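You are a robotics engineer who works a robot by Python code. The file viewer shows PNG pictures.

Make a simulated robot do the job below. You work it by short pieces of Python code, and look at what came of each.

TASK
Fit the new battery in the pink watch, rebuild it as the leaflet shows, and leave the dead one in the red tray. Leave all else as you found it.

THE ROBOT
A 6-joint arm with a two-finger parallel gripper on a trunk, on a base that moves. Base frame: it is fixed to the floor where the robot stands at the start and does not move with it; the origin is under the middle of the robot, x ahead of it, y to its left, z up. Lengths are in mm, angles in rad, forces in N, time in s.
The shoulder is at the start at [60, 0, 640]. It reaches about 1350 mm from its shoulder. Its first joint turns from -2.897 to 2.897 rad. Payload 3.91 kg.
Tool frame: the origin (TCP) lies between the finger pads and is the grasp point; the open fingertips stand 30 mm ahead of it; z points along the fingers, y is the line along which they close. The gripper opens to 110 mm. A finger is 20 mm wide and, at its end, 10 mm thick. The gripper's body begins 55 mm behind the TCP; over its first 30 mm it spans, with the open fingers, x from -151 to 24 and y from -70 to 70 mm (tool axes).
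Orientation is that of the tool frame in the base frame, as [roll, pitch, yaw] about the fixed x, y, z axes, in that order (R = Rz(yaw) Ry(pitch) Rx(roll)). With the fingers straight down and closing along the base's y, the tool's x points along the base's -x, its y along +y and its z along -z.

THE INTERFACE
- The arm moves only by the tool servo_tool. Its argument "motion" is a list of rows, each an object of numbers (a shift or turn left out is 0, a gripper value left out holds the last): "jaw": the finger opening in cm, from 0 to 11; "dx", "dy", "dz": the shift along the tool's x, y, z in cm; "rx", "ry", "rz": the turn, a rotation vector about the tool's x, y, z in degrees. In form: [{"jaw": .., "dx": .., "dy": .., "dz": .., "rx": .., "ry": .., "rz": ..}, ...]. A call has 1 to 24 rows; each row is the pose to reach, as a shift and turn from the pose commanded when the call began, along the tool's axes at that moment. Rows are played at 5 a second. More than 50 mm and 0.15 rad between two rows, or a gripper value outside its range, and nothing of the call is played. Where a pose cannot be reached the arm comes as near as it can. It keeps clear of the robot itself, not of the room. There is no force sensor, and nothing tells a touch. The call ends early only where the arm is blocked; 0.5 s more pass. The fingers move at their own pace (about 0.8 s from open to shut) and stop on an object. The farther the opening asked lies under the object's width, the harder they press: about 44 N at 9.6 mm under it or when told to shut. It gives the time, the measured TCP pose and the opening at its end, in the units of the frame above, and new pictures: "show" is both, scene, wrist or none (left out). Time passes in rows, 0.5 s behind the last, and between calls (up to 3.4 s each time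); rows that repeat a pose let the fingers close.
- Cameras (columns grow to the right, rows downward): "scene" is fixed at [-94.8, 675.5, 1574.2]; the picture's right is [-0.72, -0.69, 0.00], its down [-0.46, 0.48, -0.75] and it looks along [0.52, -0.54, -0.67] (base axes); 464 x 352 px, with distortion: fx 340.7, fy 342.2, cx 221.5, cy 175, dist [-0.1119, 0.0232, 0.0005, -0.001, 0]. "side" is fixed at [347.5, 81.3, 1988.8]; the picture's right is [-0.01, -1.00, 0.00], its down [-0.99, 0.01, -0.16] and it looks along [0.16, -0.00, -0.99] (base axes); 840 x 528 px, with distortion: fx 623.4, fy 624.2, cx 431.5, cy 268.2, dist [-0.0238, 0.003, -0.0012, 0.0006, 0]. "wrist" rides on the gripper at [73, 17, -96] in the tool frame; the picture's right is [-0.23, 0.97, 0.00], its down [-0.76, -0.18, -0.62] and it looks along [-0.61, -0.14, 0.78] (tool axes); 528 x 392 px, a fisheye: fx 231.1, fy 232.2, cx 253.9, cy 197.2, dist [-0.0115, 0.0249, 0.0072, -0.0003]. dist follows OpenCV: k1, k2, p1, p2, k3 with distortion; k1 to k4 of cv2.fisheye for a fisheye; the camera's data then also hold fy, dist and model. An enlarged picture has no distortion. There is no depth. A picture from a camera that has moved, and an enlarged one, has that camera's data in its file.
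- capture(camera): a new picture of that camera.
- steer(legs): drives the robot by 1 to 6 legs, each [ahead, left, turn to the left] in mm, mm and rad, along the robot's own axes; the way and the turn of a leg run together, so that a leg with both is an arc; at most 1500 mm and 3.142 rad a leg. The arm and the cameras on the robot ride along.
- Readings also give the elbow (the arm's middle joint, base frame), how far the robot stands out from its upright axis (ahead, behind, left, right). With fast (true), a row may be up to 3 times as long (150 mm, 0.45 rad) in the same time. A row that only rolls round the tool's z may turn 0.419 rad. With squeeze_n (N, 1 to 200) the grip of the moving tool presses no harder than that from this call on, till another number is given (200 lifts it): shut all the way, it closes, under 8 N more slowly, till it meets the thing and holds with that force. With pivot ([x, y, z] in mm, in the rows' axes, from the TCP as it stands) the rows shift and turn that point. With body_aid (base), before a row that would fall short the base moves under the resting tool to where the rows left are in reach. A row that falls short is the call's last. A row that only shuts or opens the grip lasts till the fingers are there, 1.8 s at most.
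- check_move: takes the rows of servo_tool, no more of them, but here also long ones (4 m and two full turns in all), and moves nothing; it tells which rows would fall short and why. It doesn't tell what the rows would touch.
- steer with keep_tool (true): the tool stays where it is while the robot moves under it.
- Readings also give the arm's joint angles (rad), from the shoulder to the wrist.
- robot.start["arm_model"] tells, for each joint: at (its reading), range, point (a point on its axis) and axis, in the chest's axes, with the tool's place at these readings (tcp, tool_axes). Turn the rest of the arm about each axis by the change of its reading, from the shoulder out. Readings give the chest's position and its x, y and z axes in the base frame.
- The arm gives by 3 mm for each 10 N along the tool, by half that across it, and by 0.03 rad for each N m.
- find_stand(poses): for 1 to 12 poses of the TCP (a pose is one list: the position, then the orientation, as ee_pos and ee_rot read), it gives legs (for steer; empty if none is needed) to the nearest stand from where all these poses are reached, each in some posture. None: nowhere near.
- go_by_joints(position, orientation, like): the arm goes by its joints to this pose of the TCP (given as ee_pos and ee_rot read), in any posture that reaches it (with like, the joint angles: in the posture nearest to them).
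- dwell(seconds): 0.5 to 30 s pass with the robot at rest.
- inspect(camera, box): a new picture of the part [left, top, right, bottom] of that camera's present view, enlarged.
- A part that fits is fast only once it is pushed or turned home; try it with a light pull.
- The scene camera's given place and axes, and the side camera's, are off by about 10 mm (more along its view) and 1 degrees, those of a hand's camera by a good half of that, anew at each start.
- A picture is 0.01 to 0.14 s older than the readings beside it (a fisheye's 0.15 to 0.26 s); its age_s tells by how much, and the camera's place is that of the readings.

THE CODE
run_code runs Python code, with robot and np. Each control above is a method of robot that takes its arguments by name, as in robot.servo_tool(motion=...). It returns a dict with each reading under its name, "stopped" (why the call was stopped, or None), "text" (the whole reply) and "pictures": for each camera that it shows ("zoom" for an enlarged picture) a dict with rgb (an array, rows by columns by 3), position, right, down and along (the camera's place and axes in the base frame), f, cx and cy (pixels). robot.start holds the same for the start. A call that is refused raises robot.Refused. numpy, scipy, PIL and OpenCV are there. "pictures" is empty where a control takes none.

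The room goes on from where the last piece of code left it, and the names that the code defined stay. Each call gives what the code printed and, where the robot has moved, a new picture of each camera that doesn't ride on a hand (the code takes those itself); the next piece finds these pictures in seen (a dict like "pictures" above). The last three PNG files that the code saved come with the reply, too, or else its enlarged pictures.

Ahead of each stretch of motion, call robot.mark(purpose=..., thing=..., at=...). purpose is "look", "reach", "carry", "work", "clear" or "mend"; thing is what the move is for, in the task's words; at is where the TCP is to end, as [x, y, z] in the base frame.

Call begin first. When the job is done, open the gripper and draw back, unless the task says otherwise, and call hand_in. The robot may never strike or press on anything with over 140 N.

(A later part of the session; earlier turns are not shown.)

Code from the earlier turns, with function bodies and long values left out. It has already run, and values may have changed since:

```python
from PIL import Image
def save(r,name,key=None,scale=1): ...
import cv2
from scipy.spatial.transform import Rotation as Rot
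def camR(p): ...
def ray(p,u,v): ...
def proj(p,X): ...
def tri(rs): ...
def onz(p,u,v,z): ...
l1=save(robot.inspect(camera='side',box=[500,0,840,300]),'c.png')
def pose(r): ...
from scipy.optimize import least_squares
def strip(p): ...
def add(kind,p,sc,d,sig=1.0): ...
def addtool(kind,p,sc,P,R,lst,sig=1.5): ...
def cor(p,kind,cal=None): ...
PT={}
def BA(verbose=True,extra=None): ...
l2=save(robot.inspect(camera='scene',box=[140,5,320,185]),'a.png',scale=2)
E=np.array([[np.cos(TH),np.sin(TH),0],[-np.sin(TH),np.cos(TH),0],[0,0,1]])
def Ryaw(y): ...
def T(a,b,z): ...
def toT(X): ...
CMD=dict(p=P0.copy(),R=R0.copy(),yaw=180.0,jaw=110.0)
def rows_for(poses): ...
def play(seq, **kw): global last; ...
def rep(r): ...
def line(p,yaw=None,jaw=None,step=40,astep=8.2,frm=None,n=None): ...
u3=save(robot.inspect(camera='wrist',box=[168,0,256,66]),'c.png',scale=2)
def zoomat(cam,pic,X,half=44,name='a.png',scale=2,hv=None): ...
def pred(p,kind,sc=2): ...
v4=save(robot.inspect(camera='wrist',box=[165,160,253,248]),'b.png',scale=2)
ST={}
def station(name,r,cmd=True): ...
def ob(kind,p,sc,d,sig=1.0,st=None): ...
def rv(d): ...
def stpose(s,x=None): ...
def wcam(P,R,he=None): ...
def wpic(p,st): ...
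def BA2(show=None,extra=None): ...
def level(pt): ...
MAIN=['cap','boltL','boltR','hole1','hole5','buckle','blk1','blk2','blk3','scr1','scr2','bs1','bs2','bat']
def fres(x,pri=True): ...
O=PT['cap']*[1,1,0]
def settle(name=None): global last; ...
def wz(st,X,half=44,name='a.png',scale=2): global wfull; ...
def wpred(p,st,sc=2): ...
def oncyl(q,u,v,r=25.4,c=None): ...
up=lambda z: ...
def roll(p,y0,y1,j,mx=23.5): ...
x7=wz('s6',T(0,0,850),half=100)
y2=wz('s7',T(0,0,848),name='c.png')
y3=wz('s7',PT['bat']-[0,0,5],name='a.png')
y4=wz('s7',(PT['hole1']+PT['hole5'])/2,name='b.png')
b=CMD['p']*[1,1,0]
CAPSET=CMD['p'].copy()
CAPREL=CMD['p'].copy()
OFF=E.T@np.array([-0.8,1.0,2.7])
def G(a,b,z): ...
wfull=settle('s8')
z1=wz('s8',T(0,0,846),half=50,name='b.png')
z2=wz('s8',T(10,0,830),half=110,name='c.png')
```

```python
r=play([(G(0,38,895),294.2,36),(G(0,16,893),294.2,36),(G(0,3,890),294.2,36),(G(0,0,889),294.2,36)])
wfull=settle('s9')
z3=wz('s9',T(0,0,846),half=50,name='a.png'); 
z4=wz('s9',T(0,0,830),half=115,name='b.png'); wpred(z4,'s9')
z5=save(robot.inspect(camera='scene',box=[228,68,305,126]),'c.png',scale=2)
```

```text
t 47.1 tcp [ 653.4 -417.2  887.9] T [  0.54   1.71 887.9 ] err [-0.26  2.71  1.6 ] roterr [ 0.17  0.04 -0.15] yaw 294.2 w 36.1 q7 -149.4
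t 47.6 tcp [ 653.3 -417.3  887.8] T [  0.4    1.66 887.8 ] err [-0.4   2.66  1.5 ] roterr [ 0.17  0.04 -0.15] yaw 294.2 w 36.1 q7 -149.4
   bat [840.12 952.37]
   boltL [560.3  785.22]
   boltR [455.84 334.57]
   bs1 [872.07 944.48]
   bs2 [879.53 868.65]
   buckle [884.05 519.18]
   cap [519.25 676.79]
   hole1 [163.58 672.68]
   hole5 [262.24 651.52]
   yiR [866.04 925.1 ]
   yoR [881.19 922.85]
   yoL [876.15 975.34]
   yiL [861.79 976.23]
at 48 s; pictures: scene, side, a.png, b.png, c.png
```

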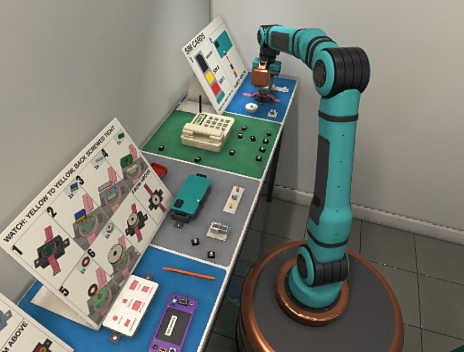

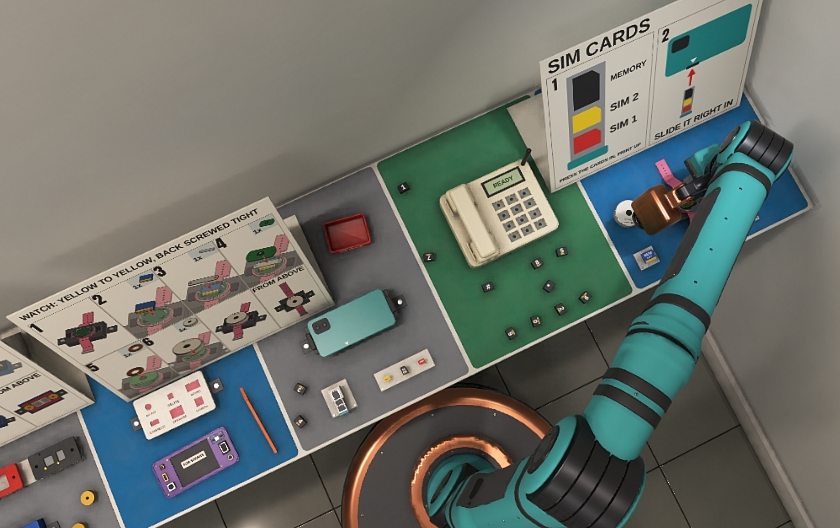

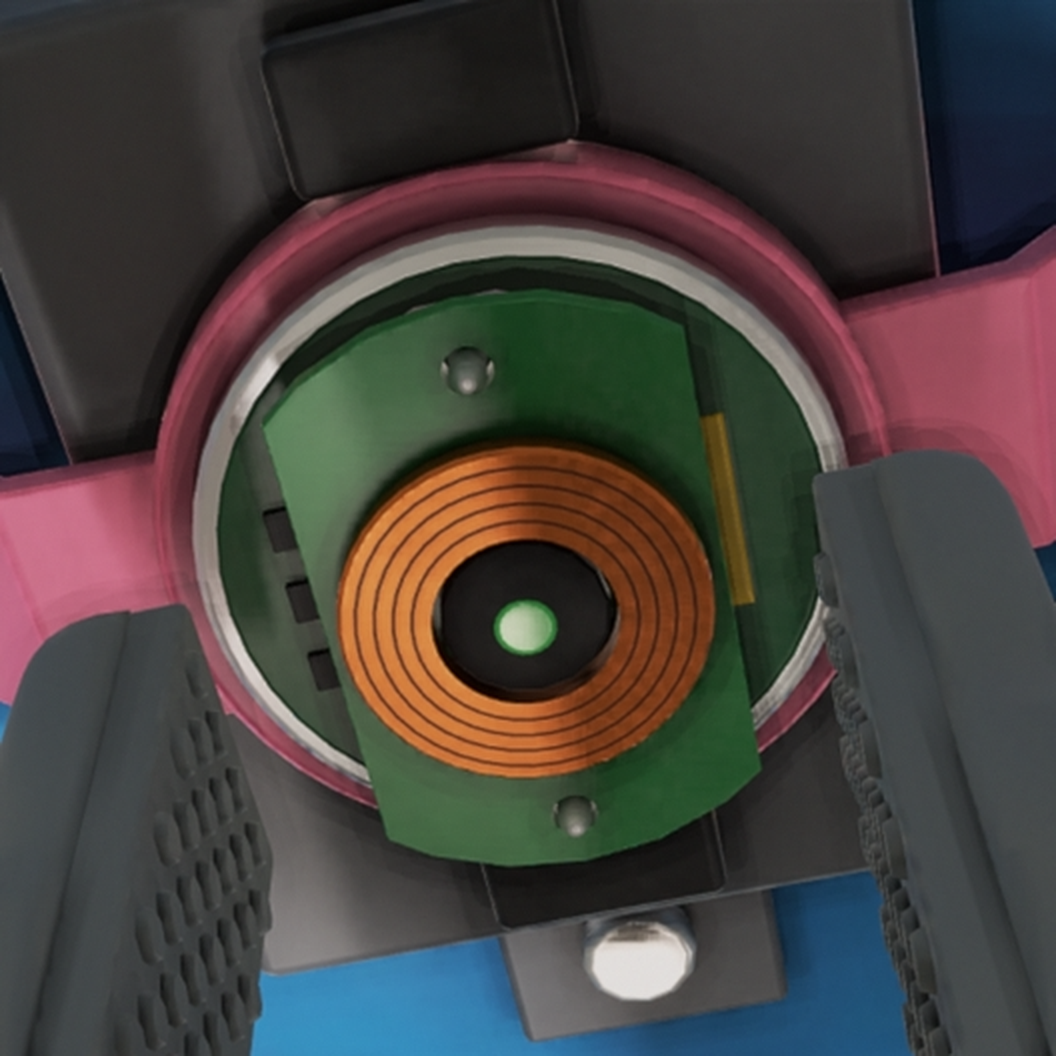

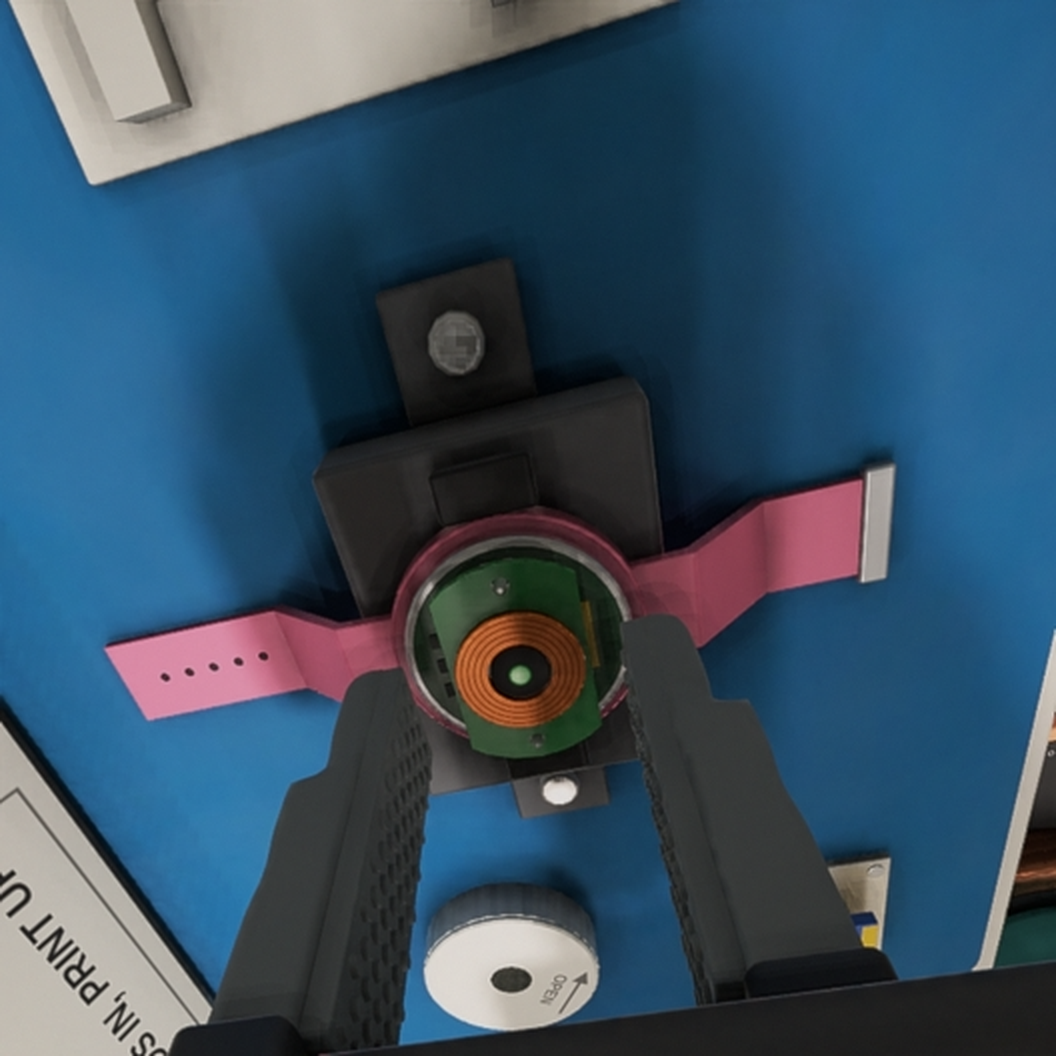

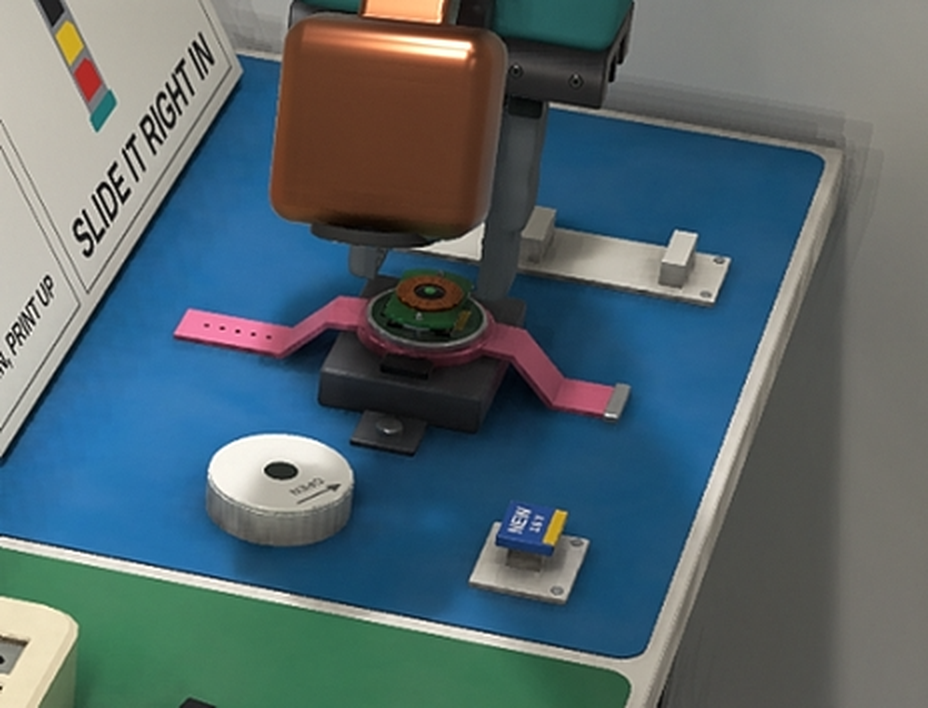

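```python
ob('wrist',z1,2,dict(dot=(559.5,619),bPR=(306,398),bMR=(698,281),bML=(787,801),bPL=(449,887),ymR=(747,426),ymL=(783,649),hR=(495,325),hL=(620,854),ch1=(322,541),ch2=(347,627)),1.0,'s8')
ob('wrist',z3,2,dict(dot=(525.5,627.5),bPR=(264,426),bMR=(685,325),bML=(761,768),bPL=(387,838),ymR=(723,413),ymL=(754,602),hR=(468,370),hL=(575,814),ch1=(262,510),ch2=(286,583),boltL=(639,961)),1.0,'s9')
ob('wrist',z2,2,dict(boltR=(557,166),boltL=(698,785),hole1=(263.5,641.5),hole5=(368.5,613.5),bs2=(1038.5,891)),0.6,'s8')
ob('wrist',z4,2,dict(boltR=(456,343),hole1=(165.5,677),hole5=(263.5,656.5),bs2=(877,870)),0.6,'s9')
ob('wrist',y2,2,dict(hL=(597,72),bPL=(356,138)),1.5,'s7')
ob('scene',z5,2,dict(dot=(429,291)),1.0)
def level2(pt):
    return np.concatenate([level(pt),np.array([pt['bPR'][2]-pt[k][2] for k in('bMR','bML','bPL','hR','hL')]+[pt['ymR'][2]-pt['ymL'][2]])/.1])
BA2(['cap','boltL','boltR','hole5','dot','bPR','bMR','bML','bPL','ymR','ymL','hR','hL','ch1','ch2','blk1','blk2','blk3'],level2)
def rect(q,z,c=(0,0),half=25,res=0.05):
    # top view in table axes: picture up = +a, left = +b
    n=int(2*half/res); g=(np.arange(n)+.5)*res-half
    A,B=np.meshgrid(c[0]-g,c[1]-g,indexing='ij')
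    X=O+A[...,None]*E[0]+B[...,None]*E[1]+np.array([0,0,z])
    C=(X-q['position'])@camR(q)
    return cv2.remap(q['rgb'],(q['cx']+q['f']*C[...,0]/C[...,2]).astype('f4'),(q['cy']+q['f']*C[...,1]/C[...,2]).astype('f4'),cv2.INTER_CUBIC)
def dark(im):
    g=cv2.cvtColor(im,cv2.COLOR_RGB2GRAY).astype('f4'); g=np.log(g+5); return cv2.GaussianBlur(g,(0,0),1.5)-cv2.GaussianBlur(g,(0,0),6)
g=(np.arange(600)+.5)*.05-15; rr_=np.hypot(*np.meshgrid(g,g)); m=(rr_>6.3)&(rr_<10.8)
for z in np.arange(849,854,.25):
    a_,b_=dark(rect(wpic(z1,'s8'),z,half=15)),dark(rect(wpic(z3,'s9'),z,half=15)); print(z,round(np.corrcoef(a_[m],b_[m])[0,1],2),end='; ')
print(); print('hand',toT(stpose(ST['s9'])[0]))
```

```text
side [ 6.15  0.58 -0.73  0.14  0.2   0.5 ]
scene [ 2.75 -3.08 -3.66 -1.25  1.29 -0.35]
he [-3.19 -3.19  5.93  0.19 -0.27 -0.46]
fin [ 0.81  9.75 29.98]
off [-1.04  0.74  2.06  0.09  0.05 -0.01]
he sd [0.26 0.4  0.59 0.1  0.1  0.07 0.14 0.08 0.5 ]
s4 true-read [-0.27  0.07  0.76 -0.05  0.11  0.01] true-cmd None
s5 true-read [-0.29  0.28  0.23  0.01  0.04  0.  ] true-cmd None
s6 true-read [ 0.59  0.05 -0.46 -0.01  0.   -0.04] true-cmd None
s7 true-read [-0.02 -0.4  -0.12 -0.01 -0.04 -0.06] true-cmd [-1.3   0.61  2.58]
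s8 true-read [0.63 0.77 0.16 0.05 0.04 0.09] true-cmd [-1.33  1.63  2.46]
s9 true-read [ 0.18 -1.23  0.12 -0.07  0.02  0.03] true-cmd [-1.28  1.04  1.62]
cap [  0.12  -0.07 855.28] [0.29 0.27 0.69]
boltL [ -0.1   50.25 824.52] [0.27 0.29 0.69]
boltR [  0.1  -50.06 824.56] [0.28 0.3  0.69]
hole5 [ 57.82   0.15 822.16] [0.3  0.29 0.69]
dot [ -0.12  -0.02 852.55] [0.28 0.32 0.78]
bPR [ 12.76 -15.57 849.82] [0.28 0.29 0.69]
bMR [-13.12 -15.98 849.77] [0.28 0.3  0.69]
bML [-13.04  15.62 849.83] [0.28 0.3  0.69]
bPL [ 12.91  15.89 849.8 ] [0.27 0.28 0.69]
ymR [-14.64  -7.02 843.07] [0.29 0.3  0.79]
ymL [-14.57   6.98 843.07] [0.29 0.31 0.8 ]
hR [ -0.14 -16.46 849.84] [0.28 0.29 0.69]
hL [ -0.2   16.49 849.85] [0.27 0.28 0.69]
ch1 [ 15.81  -7.05 843.28] [0.28 0.33 0.85]
ch2 [ 15.8   -1.5  843.28] [0.28 0.35 0.87]
blk1 [  35.37 -101.98  832.67] [0.44 0.47 0.81]
blk2 [ -20.05 -101.67  832.7 ] [0.4  0.52 0.81]
blk3 [ -75.02 -101.75  832.68] [0.41 0.54 0.81]
rms 0.5538107336065482 [('wrist', 's2b', ('F', -1, 1, 0), [1.0, -4.8]), ('wrist', 's9', 'bMR', [0.0, 2.1])]
849.0 0.06; 849.25 0.04; 849.5 -0.05; 849.75 -0.14; 850.0 -0.17; 850.25 -0.14; 850.5 -0.1; 850.75 -0.07; 851.0 -0.08; 851.25 -0.08; 851.5 0.06; 851.75 0.39; 852.0 0.77; 852.25 0.93; 852.5 0.73; 852.75 0.38; 853.0 0.08; 853.25 -0.08; 853.5 -0.12; 853.75 -0.12; 
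hand [  0.06   0.47 887.92]
at 48 s; pictures: none, as the robot has not moved
```

```python
def zq(st,X,half=44):
    u,v=proj(wpic(wfull,st),X); u=min(max(u,half),528-half); v=min(max(v,half),392-half)
    return robot.inspect(camera='wrist',box=[int(u-half),int(v-half),int(u+half),int(v+half)])['pictures']['zoom']
def feat(im):
    g=np.log(im.astype('f4')+8); return cv2.GaussianBlur(g,(0,0),1.2)-cv2.GaussianBlur(g,(0,0),7)
def inside(q,X,m=25):
    u=proj(q,X); return (u>m).all() and u[0]<q['rgb'].shape[1]-m and u[1]<q['rgb'].shape[0]-m
LM={}
def addlm(n,t,q,half=2.5):
    t=np.array(t,float); LM[n]=dict(t=t,X=T(*t),tpl=feat(rect(q,t[2],t[:2],half+2,.1))[20:-20,20:-20].copy(),half=half)
def match(l,q,search=2.5):
    t=l['t']; im=feat(rect(q,t[2],t[:2],l['half']+search+2,.1))[20:-20,20:-20].copy()
    c=cv2.matchTemplate(im,l['tpl'],cv2.TM_CCOEFF_NORMED); i,j=np.unravel_index(c.argmax(),c.shape)
    if min(i,j)==0 or max(i,j)==c.shape[0]-1: return None,0
    f=lambda a,b,c_: .5*(a-c_)/(a-2*b+c_)
    di=i+f(c[i-1,j],c[i,j],c[i+1,j])-(c.shape[0]-1)/2; dj=j+f(c[i,j-1],c[i,j],c[i,j+1])-(c.shape[1]-1)/2
    return t+np.array([-di*.1,-dj*.1,0]),c[i,j]
ZS={}
def locate(st,centres,thr=.7,verbose=True,names=None):
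    if st not in ZS: ZS[st]=[zq(st,T(*c)) for c in centres]
    d=ST[st]
    for it in range(2):
        M=[]
        for n,l in LM.items():
            if names and n not in names: continue
            best=None
            for p in ZS[st]:
                q=wpic(p,st)
                if inside(q,l['X']):
                    t,sc=match(l,q,2.5 if it==0 else 1.2)
                    if sc>thr and (best is None or sc>best[0]): best=(sc,p,proj(q,T(*t)),l['X'],n)
            if best: M.append(best)
        def res(x):
            P,R=stpose(d,x); return np.concatenate([(proj(wpic(p,(P,R)),X)-uv)/.6 for _,p,uv,X,n in M]+[x/[1,1,1,.1,.1,.1]])
        s=least_squares(res,d['x'],loss='soft_l1',f_scale=1.5); d['x']=s.x
    sd=np.sqrt(np.diag(np.linalg.inv(s.jac.T@s.jac))); P,R=stpose(d); e=s.fun[:-6].reshape(-1,2)*.6
    d['M']=M
    if verbose: print(st,'hand',toT(P),'+-',sd[:3],'true-cmd',E@(P-CMD['p']),'rot',E@np.degrees(Rot.from_matrix(R@Ryaw(CMD['yaw']).T).as_rotvec()),'n',len(M),'rms',round(np.sqrt((e**2).mean()),2),[m[4] for m in M])
    return P,R
WC=[(0,0,845),(70,0,822),(-70,0,822),(0,-55,822),(35,-95,830),(-20,-95,830),(25,108,834)]
ZS['s9']=[zq('s9',T(*c)) for c in WC]
Q=[wpic(p,'s9') for p in ZS['s9']]
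ims=[rect(Q[1],822.2,(70,0),25,.1),rect(Q[2],822.5,(-70,0),25,.1),rect(Q[3],822.5,(0,-55),25,.1),rect(Q[4],832.7,(35,-100),25,.1),rect(Q[0],843.1,(0,0),25,.1),rect(Q[6],834,(25,108),25,.1)]
Image.fromarray(np.vstack([np.hstack(ims[:3]),np.hstack(ims[3:])])).save('a.png')
Image.fromarray(rect(wpic(z3,'s9'),852.25)).save('b.png')
```

```text
at 48 s; pictures: a.png, b.png
```

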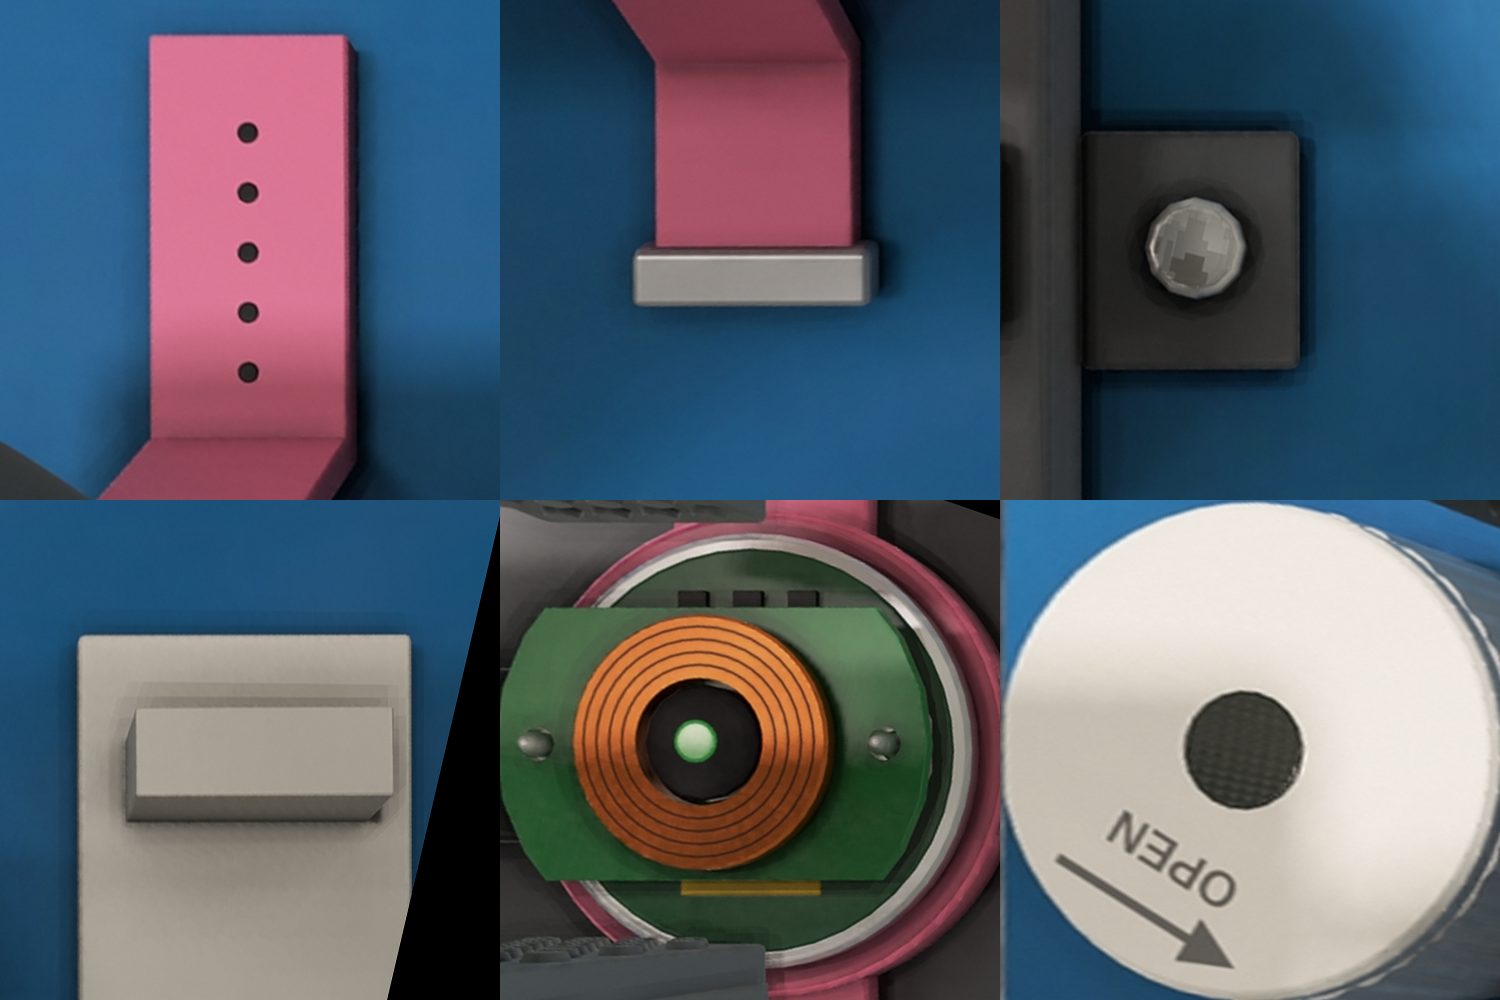

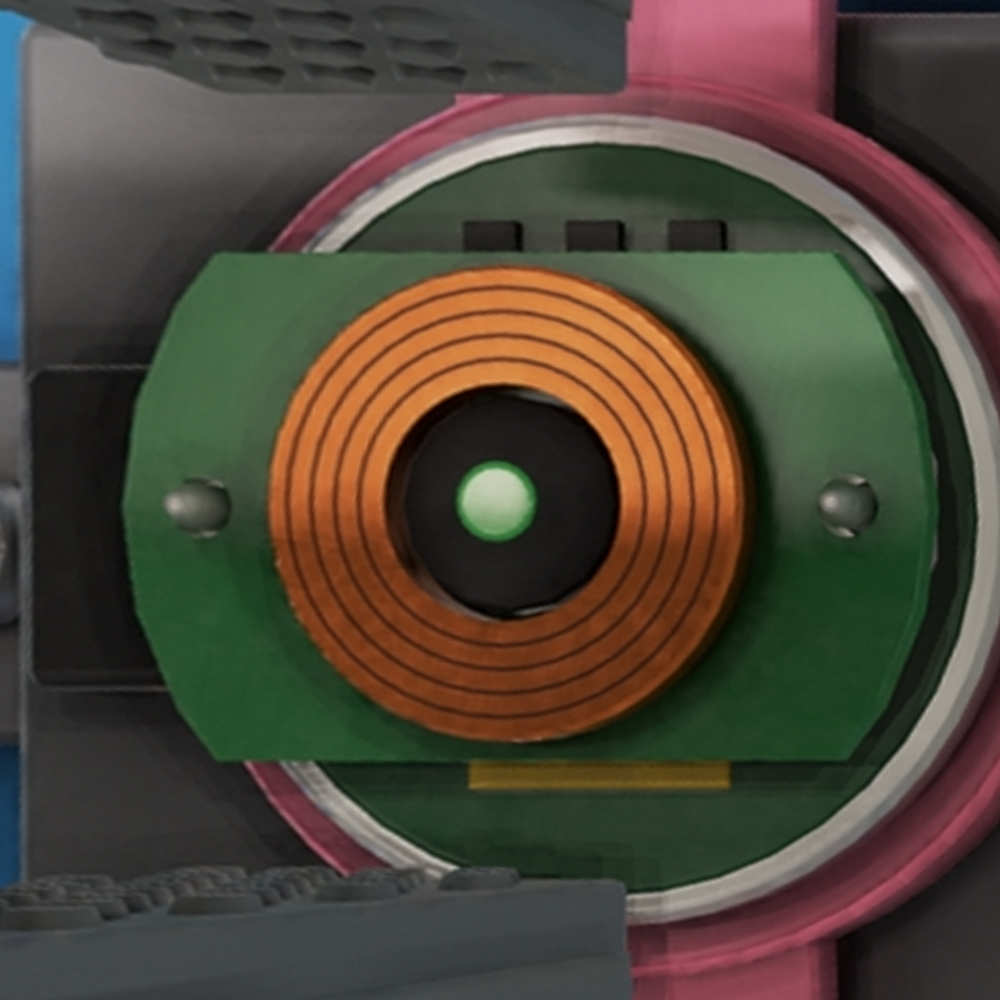

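```python
for k in range(5): addlm('h%d'%k,(57.8+6*k,.15,822.2),Q[1],2.0)
addlm('sE',(91.4,10,822.2),Q[1],2.5)
addlm('bk1',(-75.2,11.3,822.5),Q[2],2.5); addlm('bk2',(-75.2,-11.3,822.5),Q[2],2.5)
addlm('tab1',(11.8,-60,822.3),Q[3],2.5); addlm('tab2',(-11.8,-60,822.3),Q[3],2.5); addlm('bolt',(0,-49.6,823.5),Q[3],6)
addlm('pl1',(46.5,-83,822.3),wpic(ZS['s9'][4],'s9'),2.5); addlm('pl2',(46.5,-115.5,822.3),Q[4],2.5)
addlm('ymR',(-14.6,-7,843.1),Q[0],1.2); addlm('ymL',(-14.6,7,843.1),Q[0],1.2)
addlm('chips',(15.8,0,843.3),Q[0],1.3)
del LM['chips']
addlm('capT',(13,116,834),Q[6],5); addlm('capD',(25,108.5,834),Q[6],7)
CAPLM=['capT','capD']; 
for n in CAPLM: del LM[n]
P,R=locate('s9',WC)
robot.mark(purpose='reach',thing='coil',at=T(0,0,880.3).tolist())
def goto_true(t,P,extra=0):  # command that puts the hand (now truly at P) at table point t
    return CMD['p']+T(*t)-P
tg=goto_true((-0.1,0,880.2),P)
r=play([(CMD['p']*.5+tg*.5,294.2,30),(tg,294.2,30)])
wfull=settle('s10'); P,R=locate('s10',WC)
Image.fromarray(ZS['s10'][0]['rgb']).resize((1056,1056),Image.LANCZOS).save('a.png')
```

```text
s9 hand [  0.06   0.47 887.91] +- [0.07 0.08 0.07] true-cmd [-0.74  1.47  1.61] rot [ 0.12  0.01 -0.12] n 15 rms 0.1 ['h0', 'h1', 'h2', 'h3', 'h4', 'sE', 'bk1', 'bk2', 'tab1', 'tab2', 'bolt', 'pl1', 'pl2', 'ymR', 'ymL']
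t 48.4 tcp [ 653.3 -419.5  882.1] T [ -0.5   -0.35 882.1 ] err [-1.14  1.12  3.51] roterr [ 0.28  0.09 -0.15] yaw 294.2 w 29.9 q7 -149.5
t 48.9 tcp [ 653.3 -419.5  882.2] T [ -0.5   -0.35 882.2 ] err [-1.14  1.12  3.61] roterr [ 0.17  0.04 -0.15] yaw 294.2 w 29.9 q7 -149.5
s10 hand [ -0.66  -0.27 880.44] +- [0.07 0.07 0.07] true-cmd [-1.3   1.19  1.85] rot [ 0.29  0.05 -0.11] n 14 rms 0.27 ['h0', 'h1', 'h2', 'h3', 'h4', 'sE', 'bk1', 'bk2', 'tab1', 'tab2', 'bolt', 'pl2', 'ymR', 'ymL']
at 49 s; pictures: scene, side, a.png
```

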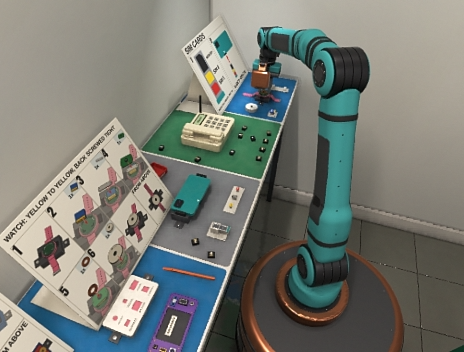

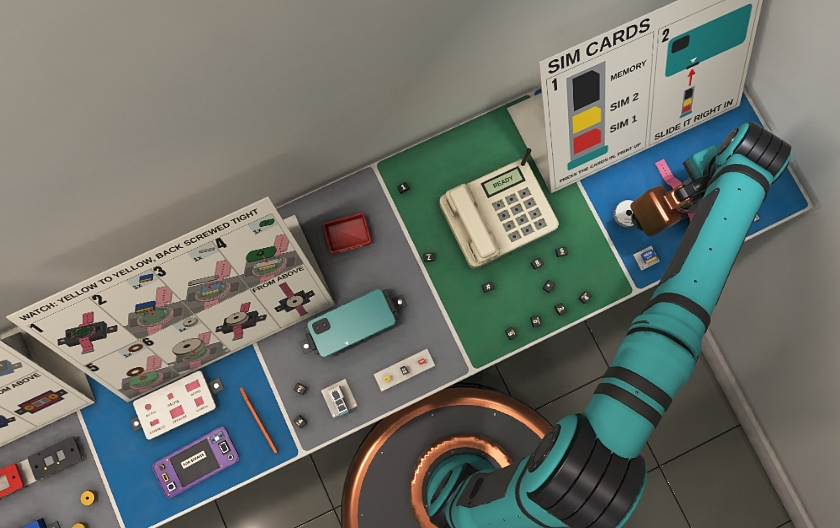

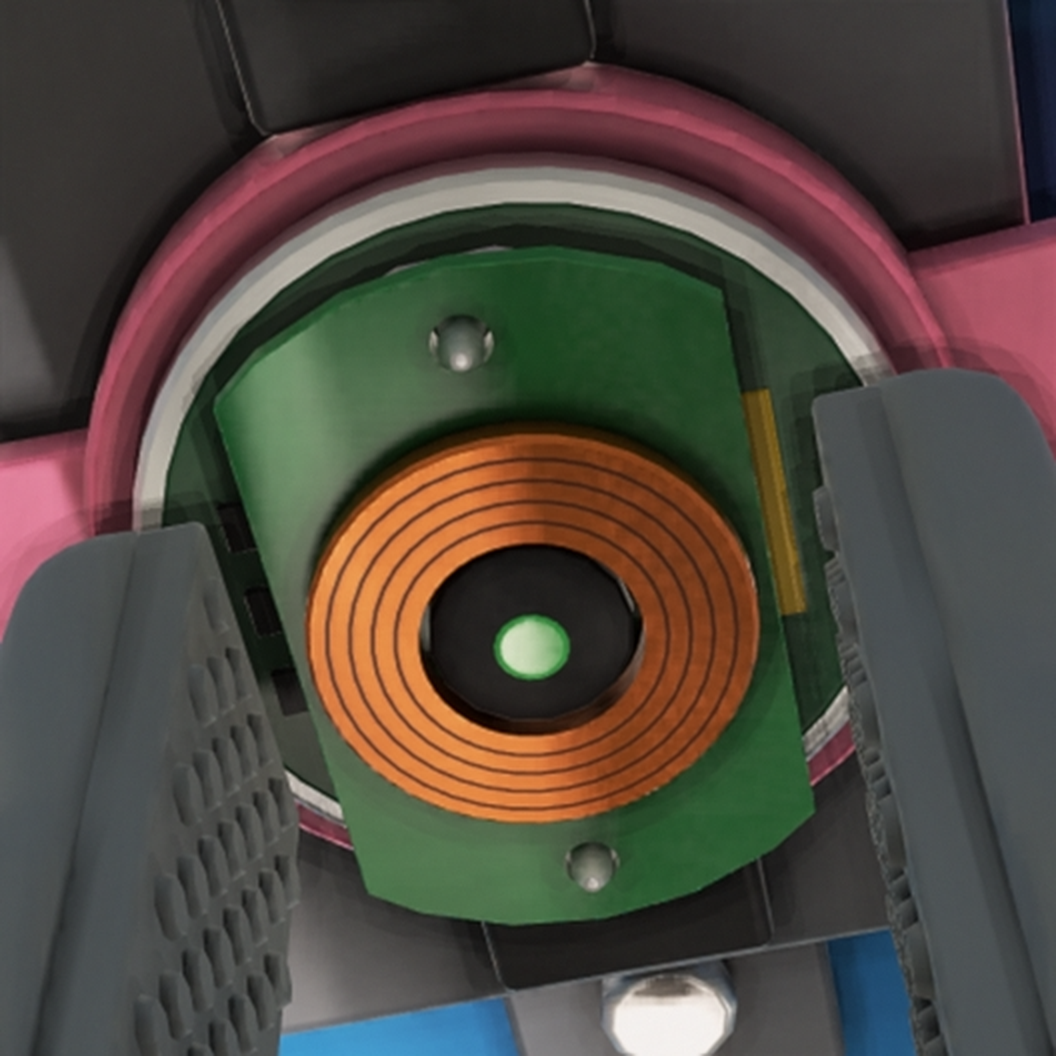

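```python
def Tv(a,b,z): return E.T@np.array([a,b,z],float)
c=CMD['p']+Tv(.5,.2,-.1)
r=play([(c,294.2,30),(c,294.2,0)],squeeze_n=15)
wfull=settle('s11'); P,R=locate('s11',WC)
def show(st,i=0,name='a.png'): Image.fromarray(ZS[st][i]['rgb']).resize((1056,1056),Image.LANCZOS).save(name)
show('s11')
```

```text
t 50.0 tcp [ 653.4 -417.5  880.3] T [  0.41   1.44 880.3 ] err [-0.73  2.71  1.81] roterr [ 0.17  0.04 -0.15] yaw 294.2 w 23.2 q7 -149.3
t 50.6 tcp [ 653.6 -417.4  880.4] T [  0.64   1.45 880.4 ] err [-0.51  2.71  1.91] roterr [-0.28 -0.09 -0.2 ] yaw 294.2 w 22.9 q7 -149.3
s11 hand [  0.56   0.37 880.54] +- [0.08 0.09 0.07] true-cmd [-0.59  1.64  2.05] rot [-0.16 -0.06 -0.12] n 13 rms 0.25 ['h0', 'h1', 'h2', 'h3', 'h4', 'sE', 'bk1', 'bk2', 'tab1', 'tab2', 'bolt', 'pl1', 'pl2']
at 51 s; pictures: scene, side, a.png
```

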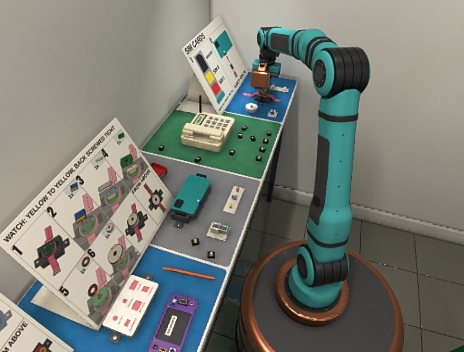

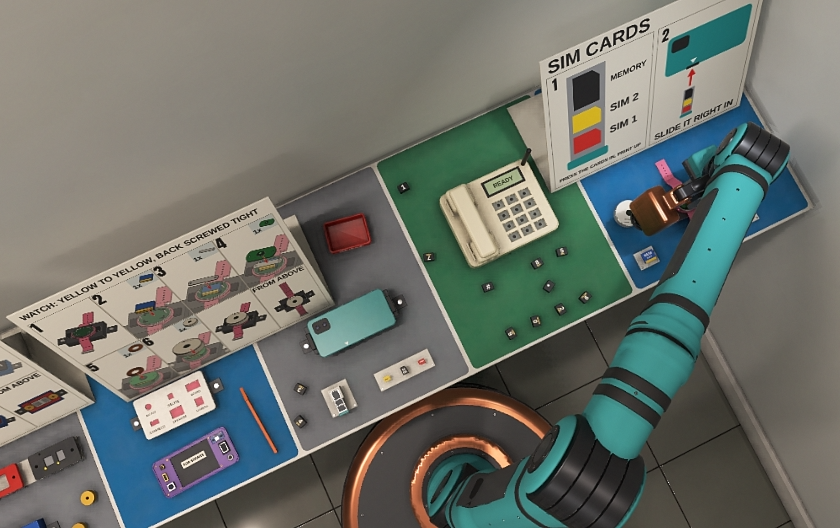

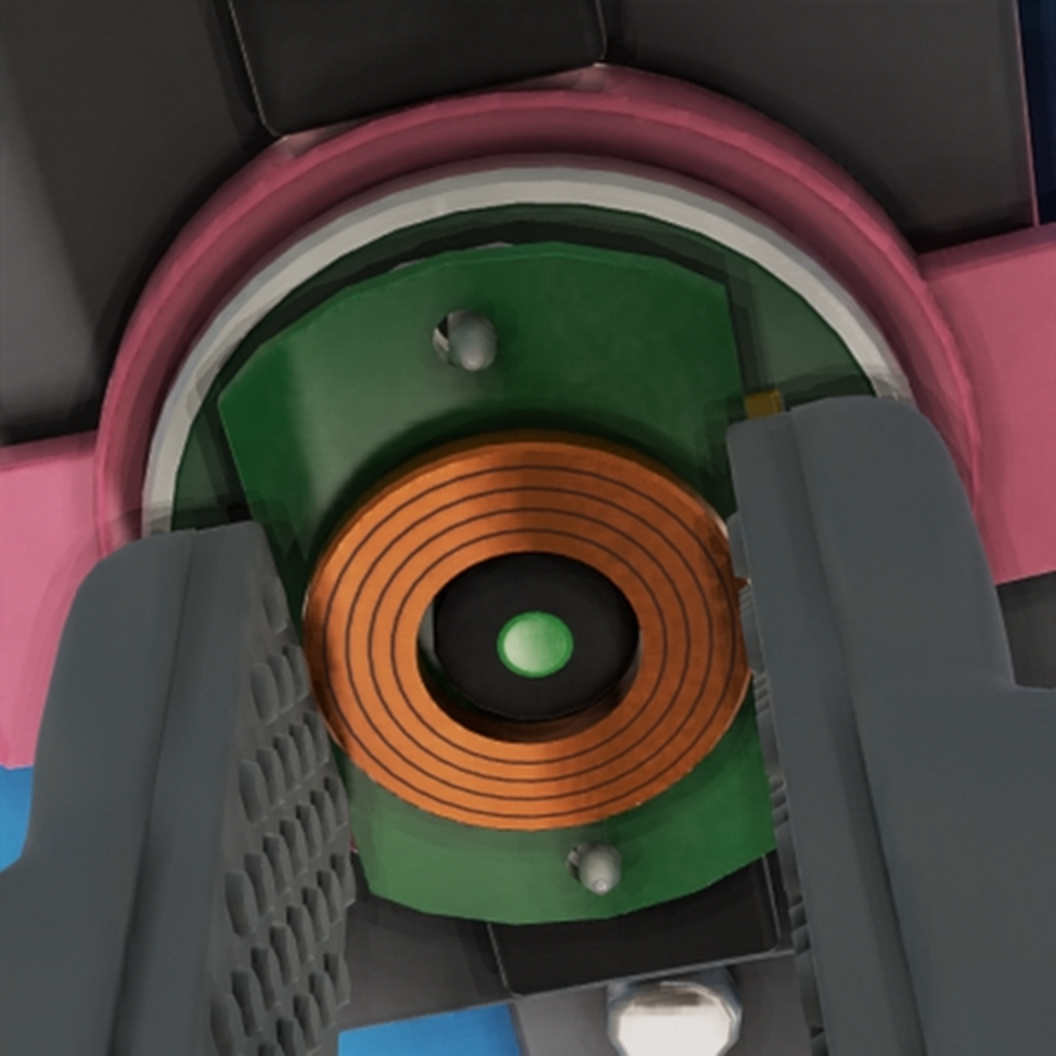

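```python
GR={'coil':dict(P=P.copy(),R=R.copy(),cmd=CMD['p'].copy(),w=22.9)}
OFF=Tv(-.9,1.3,2.0)
def arc(p0,p1,h,jaw,y=294.2,n=6,y1=None):
    out=[]
    for k in range(1,n+1):
        s_=k/n; e_=s_*s_*(3-2*s_); out.append((p0+(p1-p0)*e_+up(h*np.sin(np.pi*s_)),y if y1 is None else y+(y1-y)*s_,jaw))
    return out
robot.mark(purpose='carry',thing='coil',at=T(35,-102,863).tolist())
c=CMD['p']
r=play([(c+up(1.5),294.2,0),(c+up(4.5),294.2,0),(c+up(10),294.2,0)]+arc(c+up(10),G(35,-102,872),10,0,n=7))
wfull=settle('s12')
RC=[(35,-102,835),(70,0,822),(0,-55,822),(-20,-102,832),(-80,-102,828),(-70,0,822),(0,0,845)]
P,R=locate('s12',RC); show('s12')
Image.fromarray(wfull['rgb']).resize((1056,784),Image.LANCZOS).save('b.png')
sv=save(robot.inspect(camera='scene',box=[228,68,305,126]),'c.png',scale=2)
```

```text
t 53.2 tcp [ 727.9 -497.5  873. ] T [  35.57 -102.07  873.  ] err [-0.33  1.23  3.  ] roterr [-0.17 -0.04 -0.2 ] yaw 294.2 w 22.9 q7 -150.8
t 53.7 tcp [ 728.  -497.7  872.8] T [  35.58 -102.29  872.8 ] err [-0.32  1.01  2.8 ] roterr [-0.28 -0.09 -0.2 ] yaw 294.2 w 22.9 q7 -150.8
s12 hand [  35.45 -101.66  872.41] +- [0.2  0.24 0.23] true-cmd [-0.45  1.64  2.41] rot [-0.29 -0.04 -0.14] n 5 rms 0.16 ['h0', 'h1', 'h2', 'bk1', 'bk2']
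at 54 s; pictures: scene, side, a.png, b.png, c.png
```

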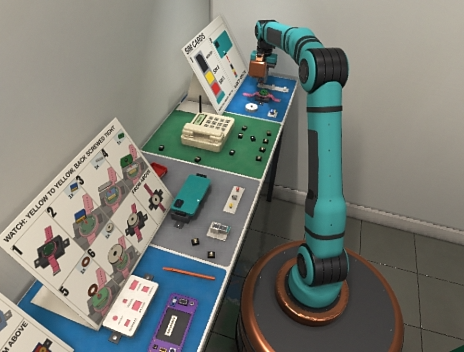

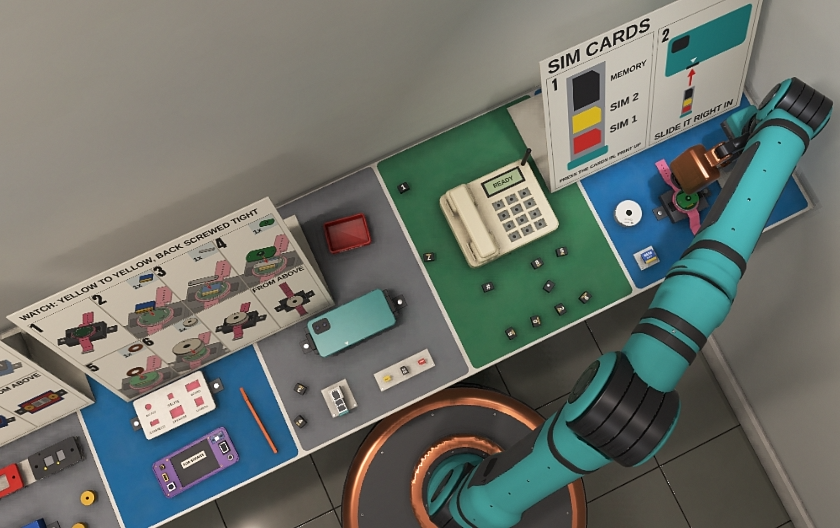

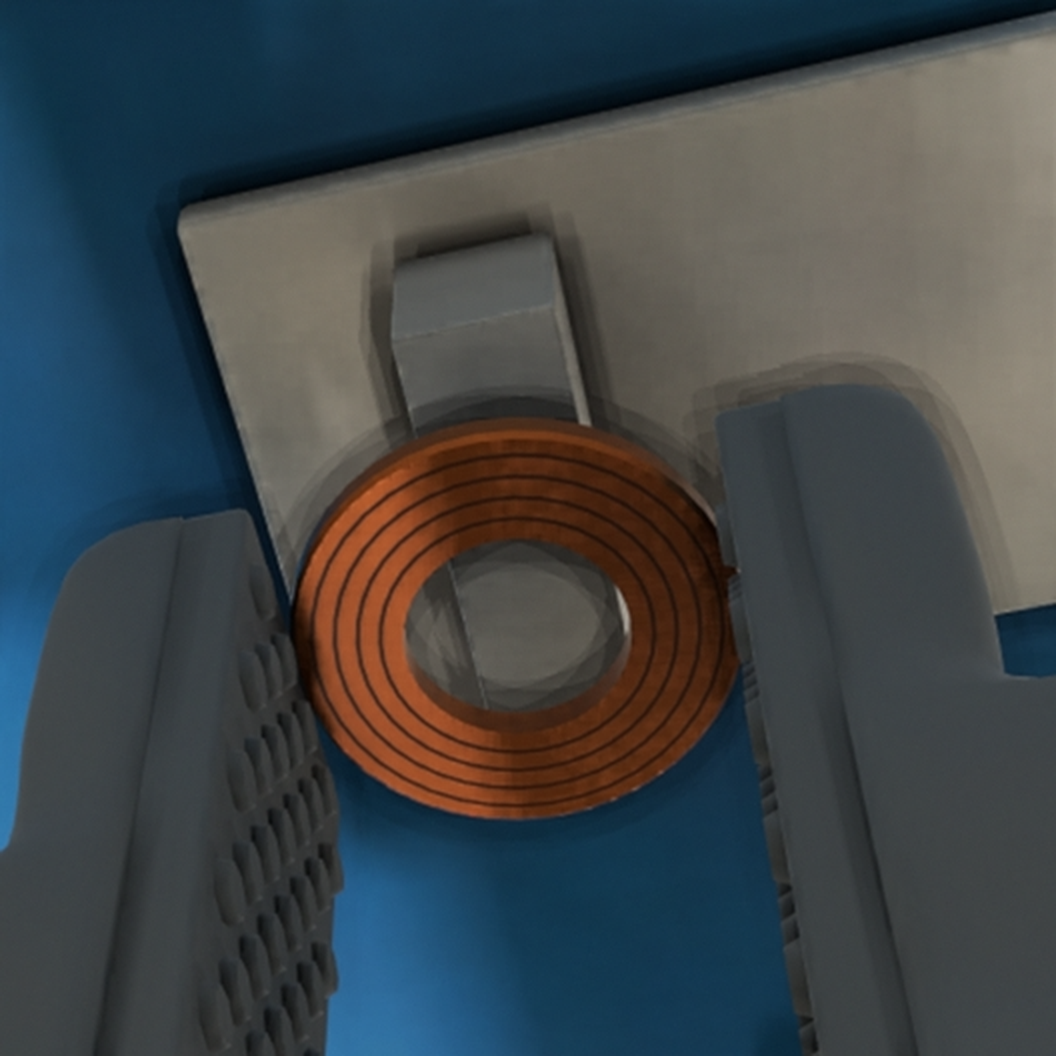

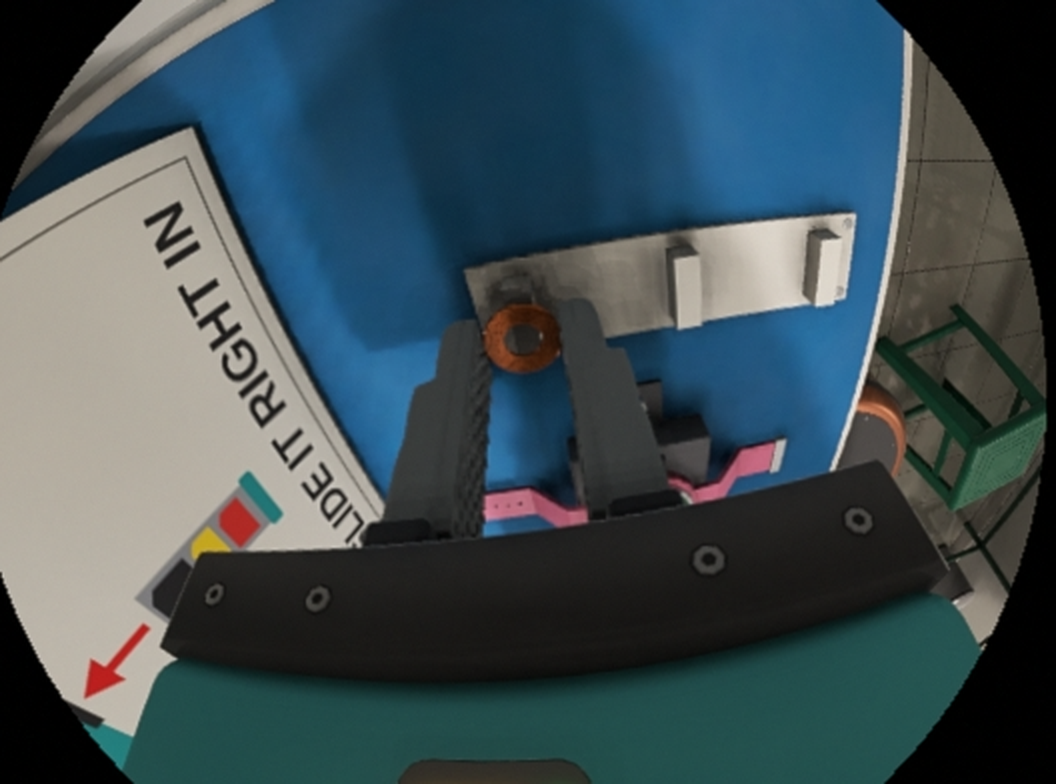

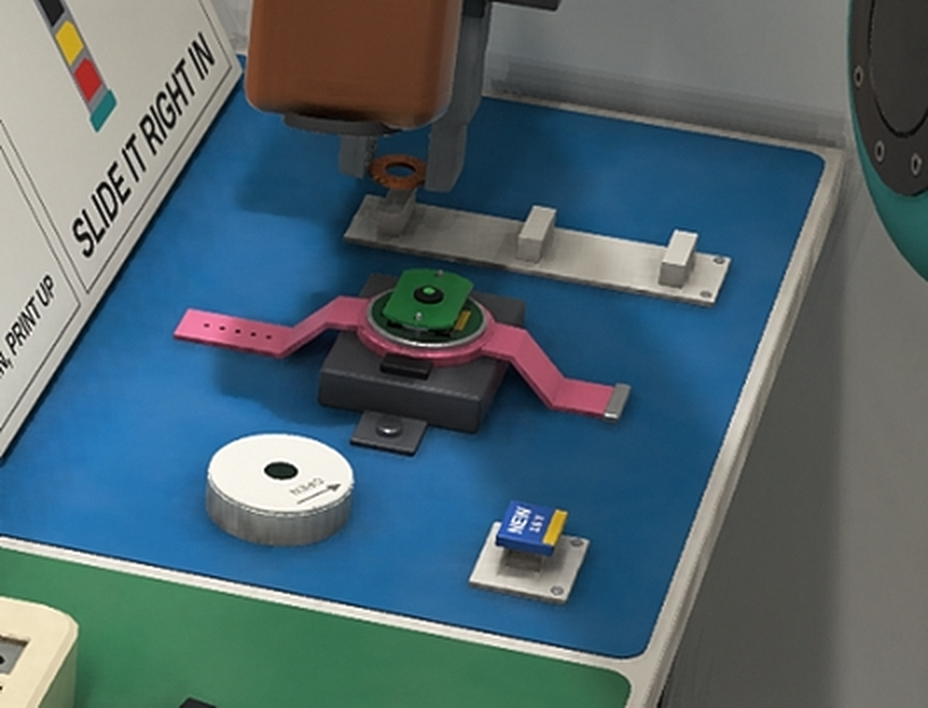

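```python
show('s12',3,'a.png'); show('s12',4,'b.png')
wpred(ZS['s12'][3],'s12'); wpred(ZS['s12'][4],'s12')
```

```text
blk2 [468.13 593.53]
   blk3 [400.82 635.16]
   scr1 [442.77 694.77]
   scr2 [535.72 416.19]
at 54 s; pictures: a.png, b.png
```

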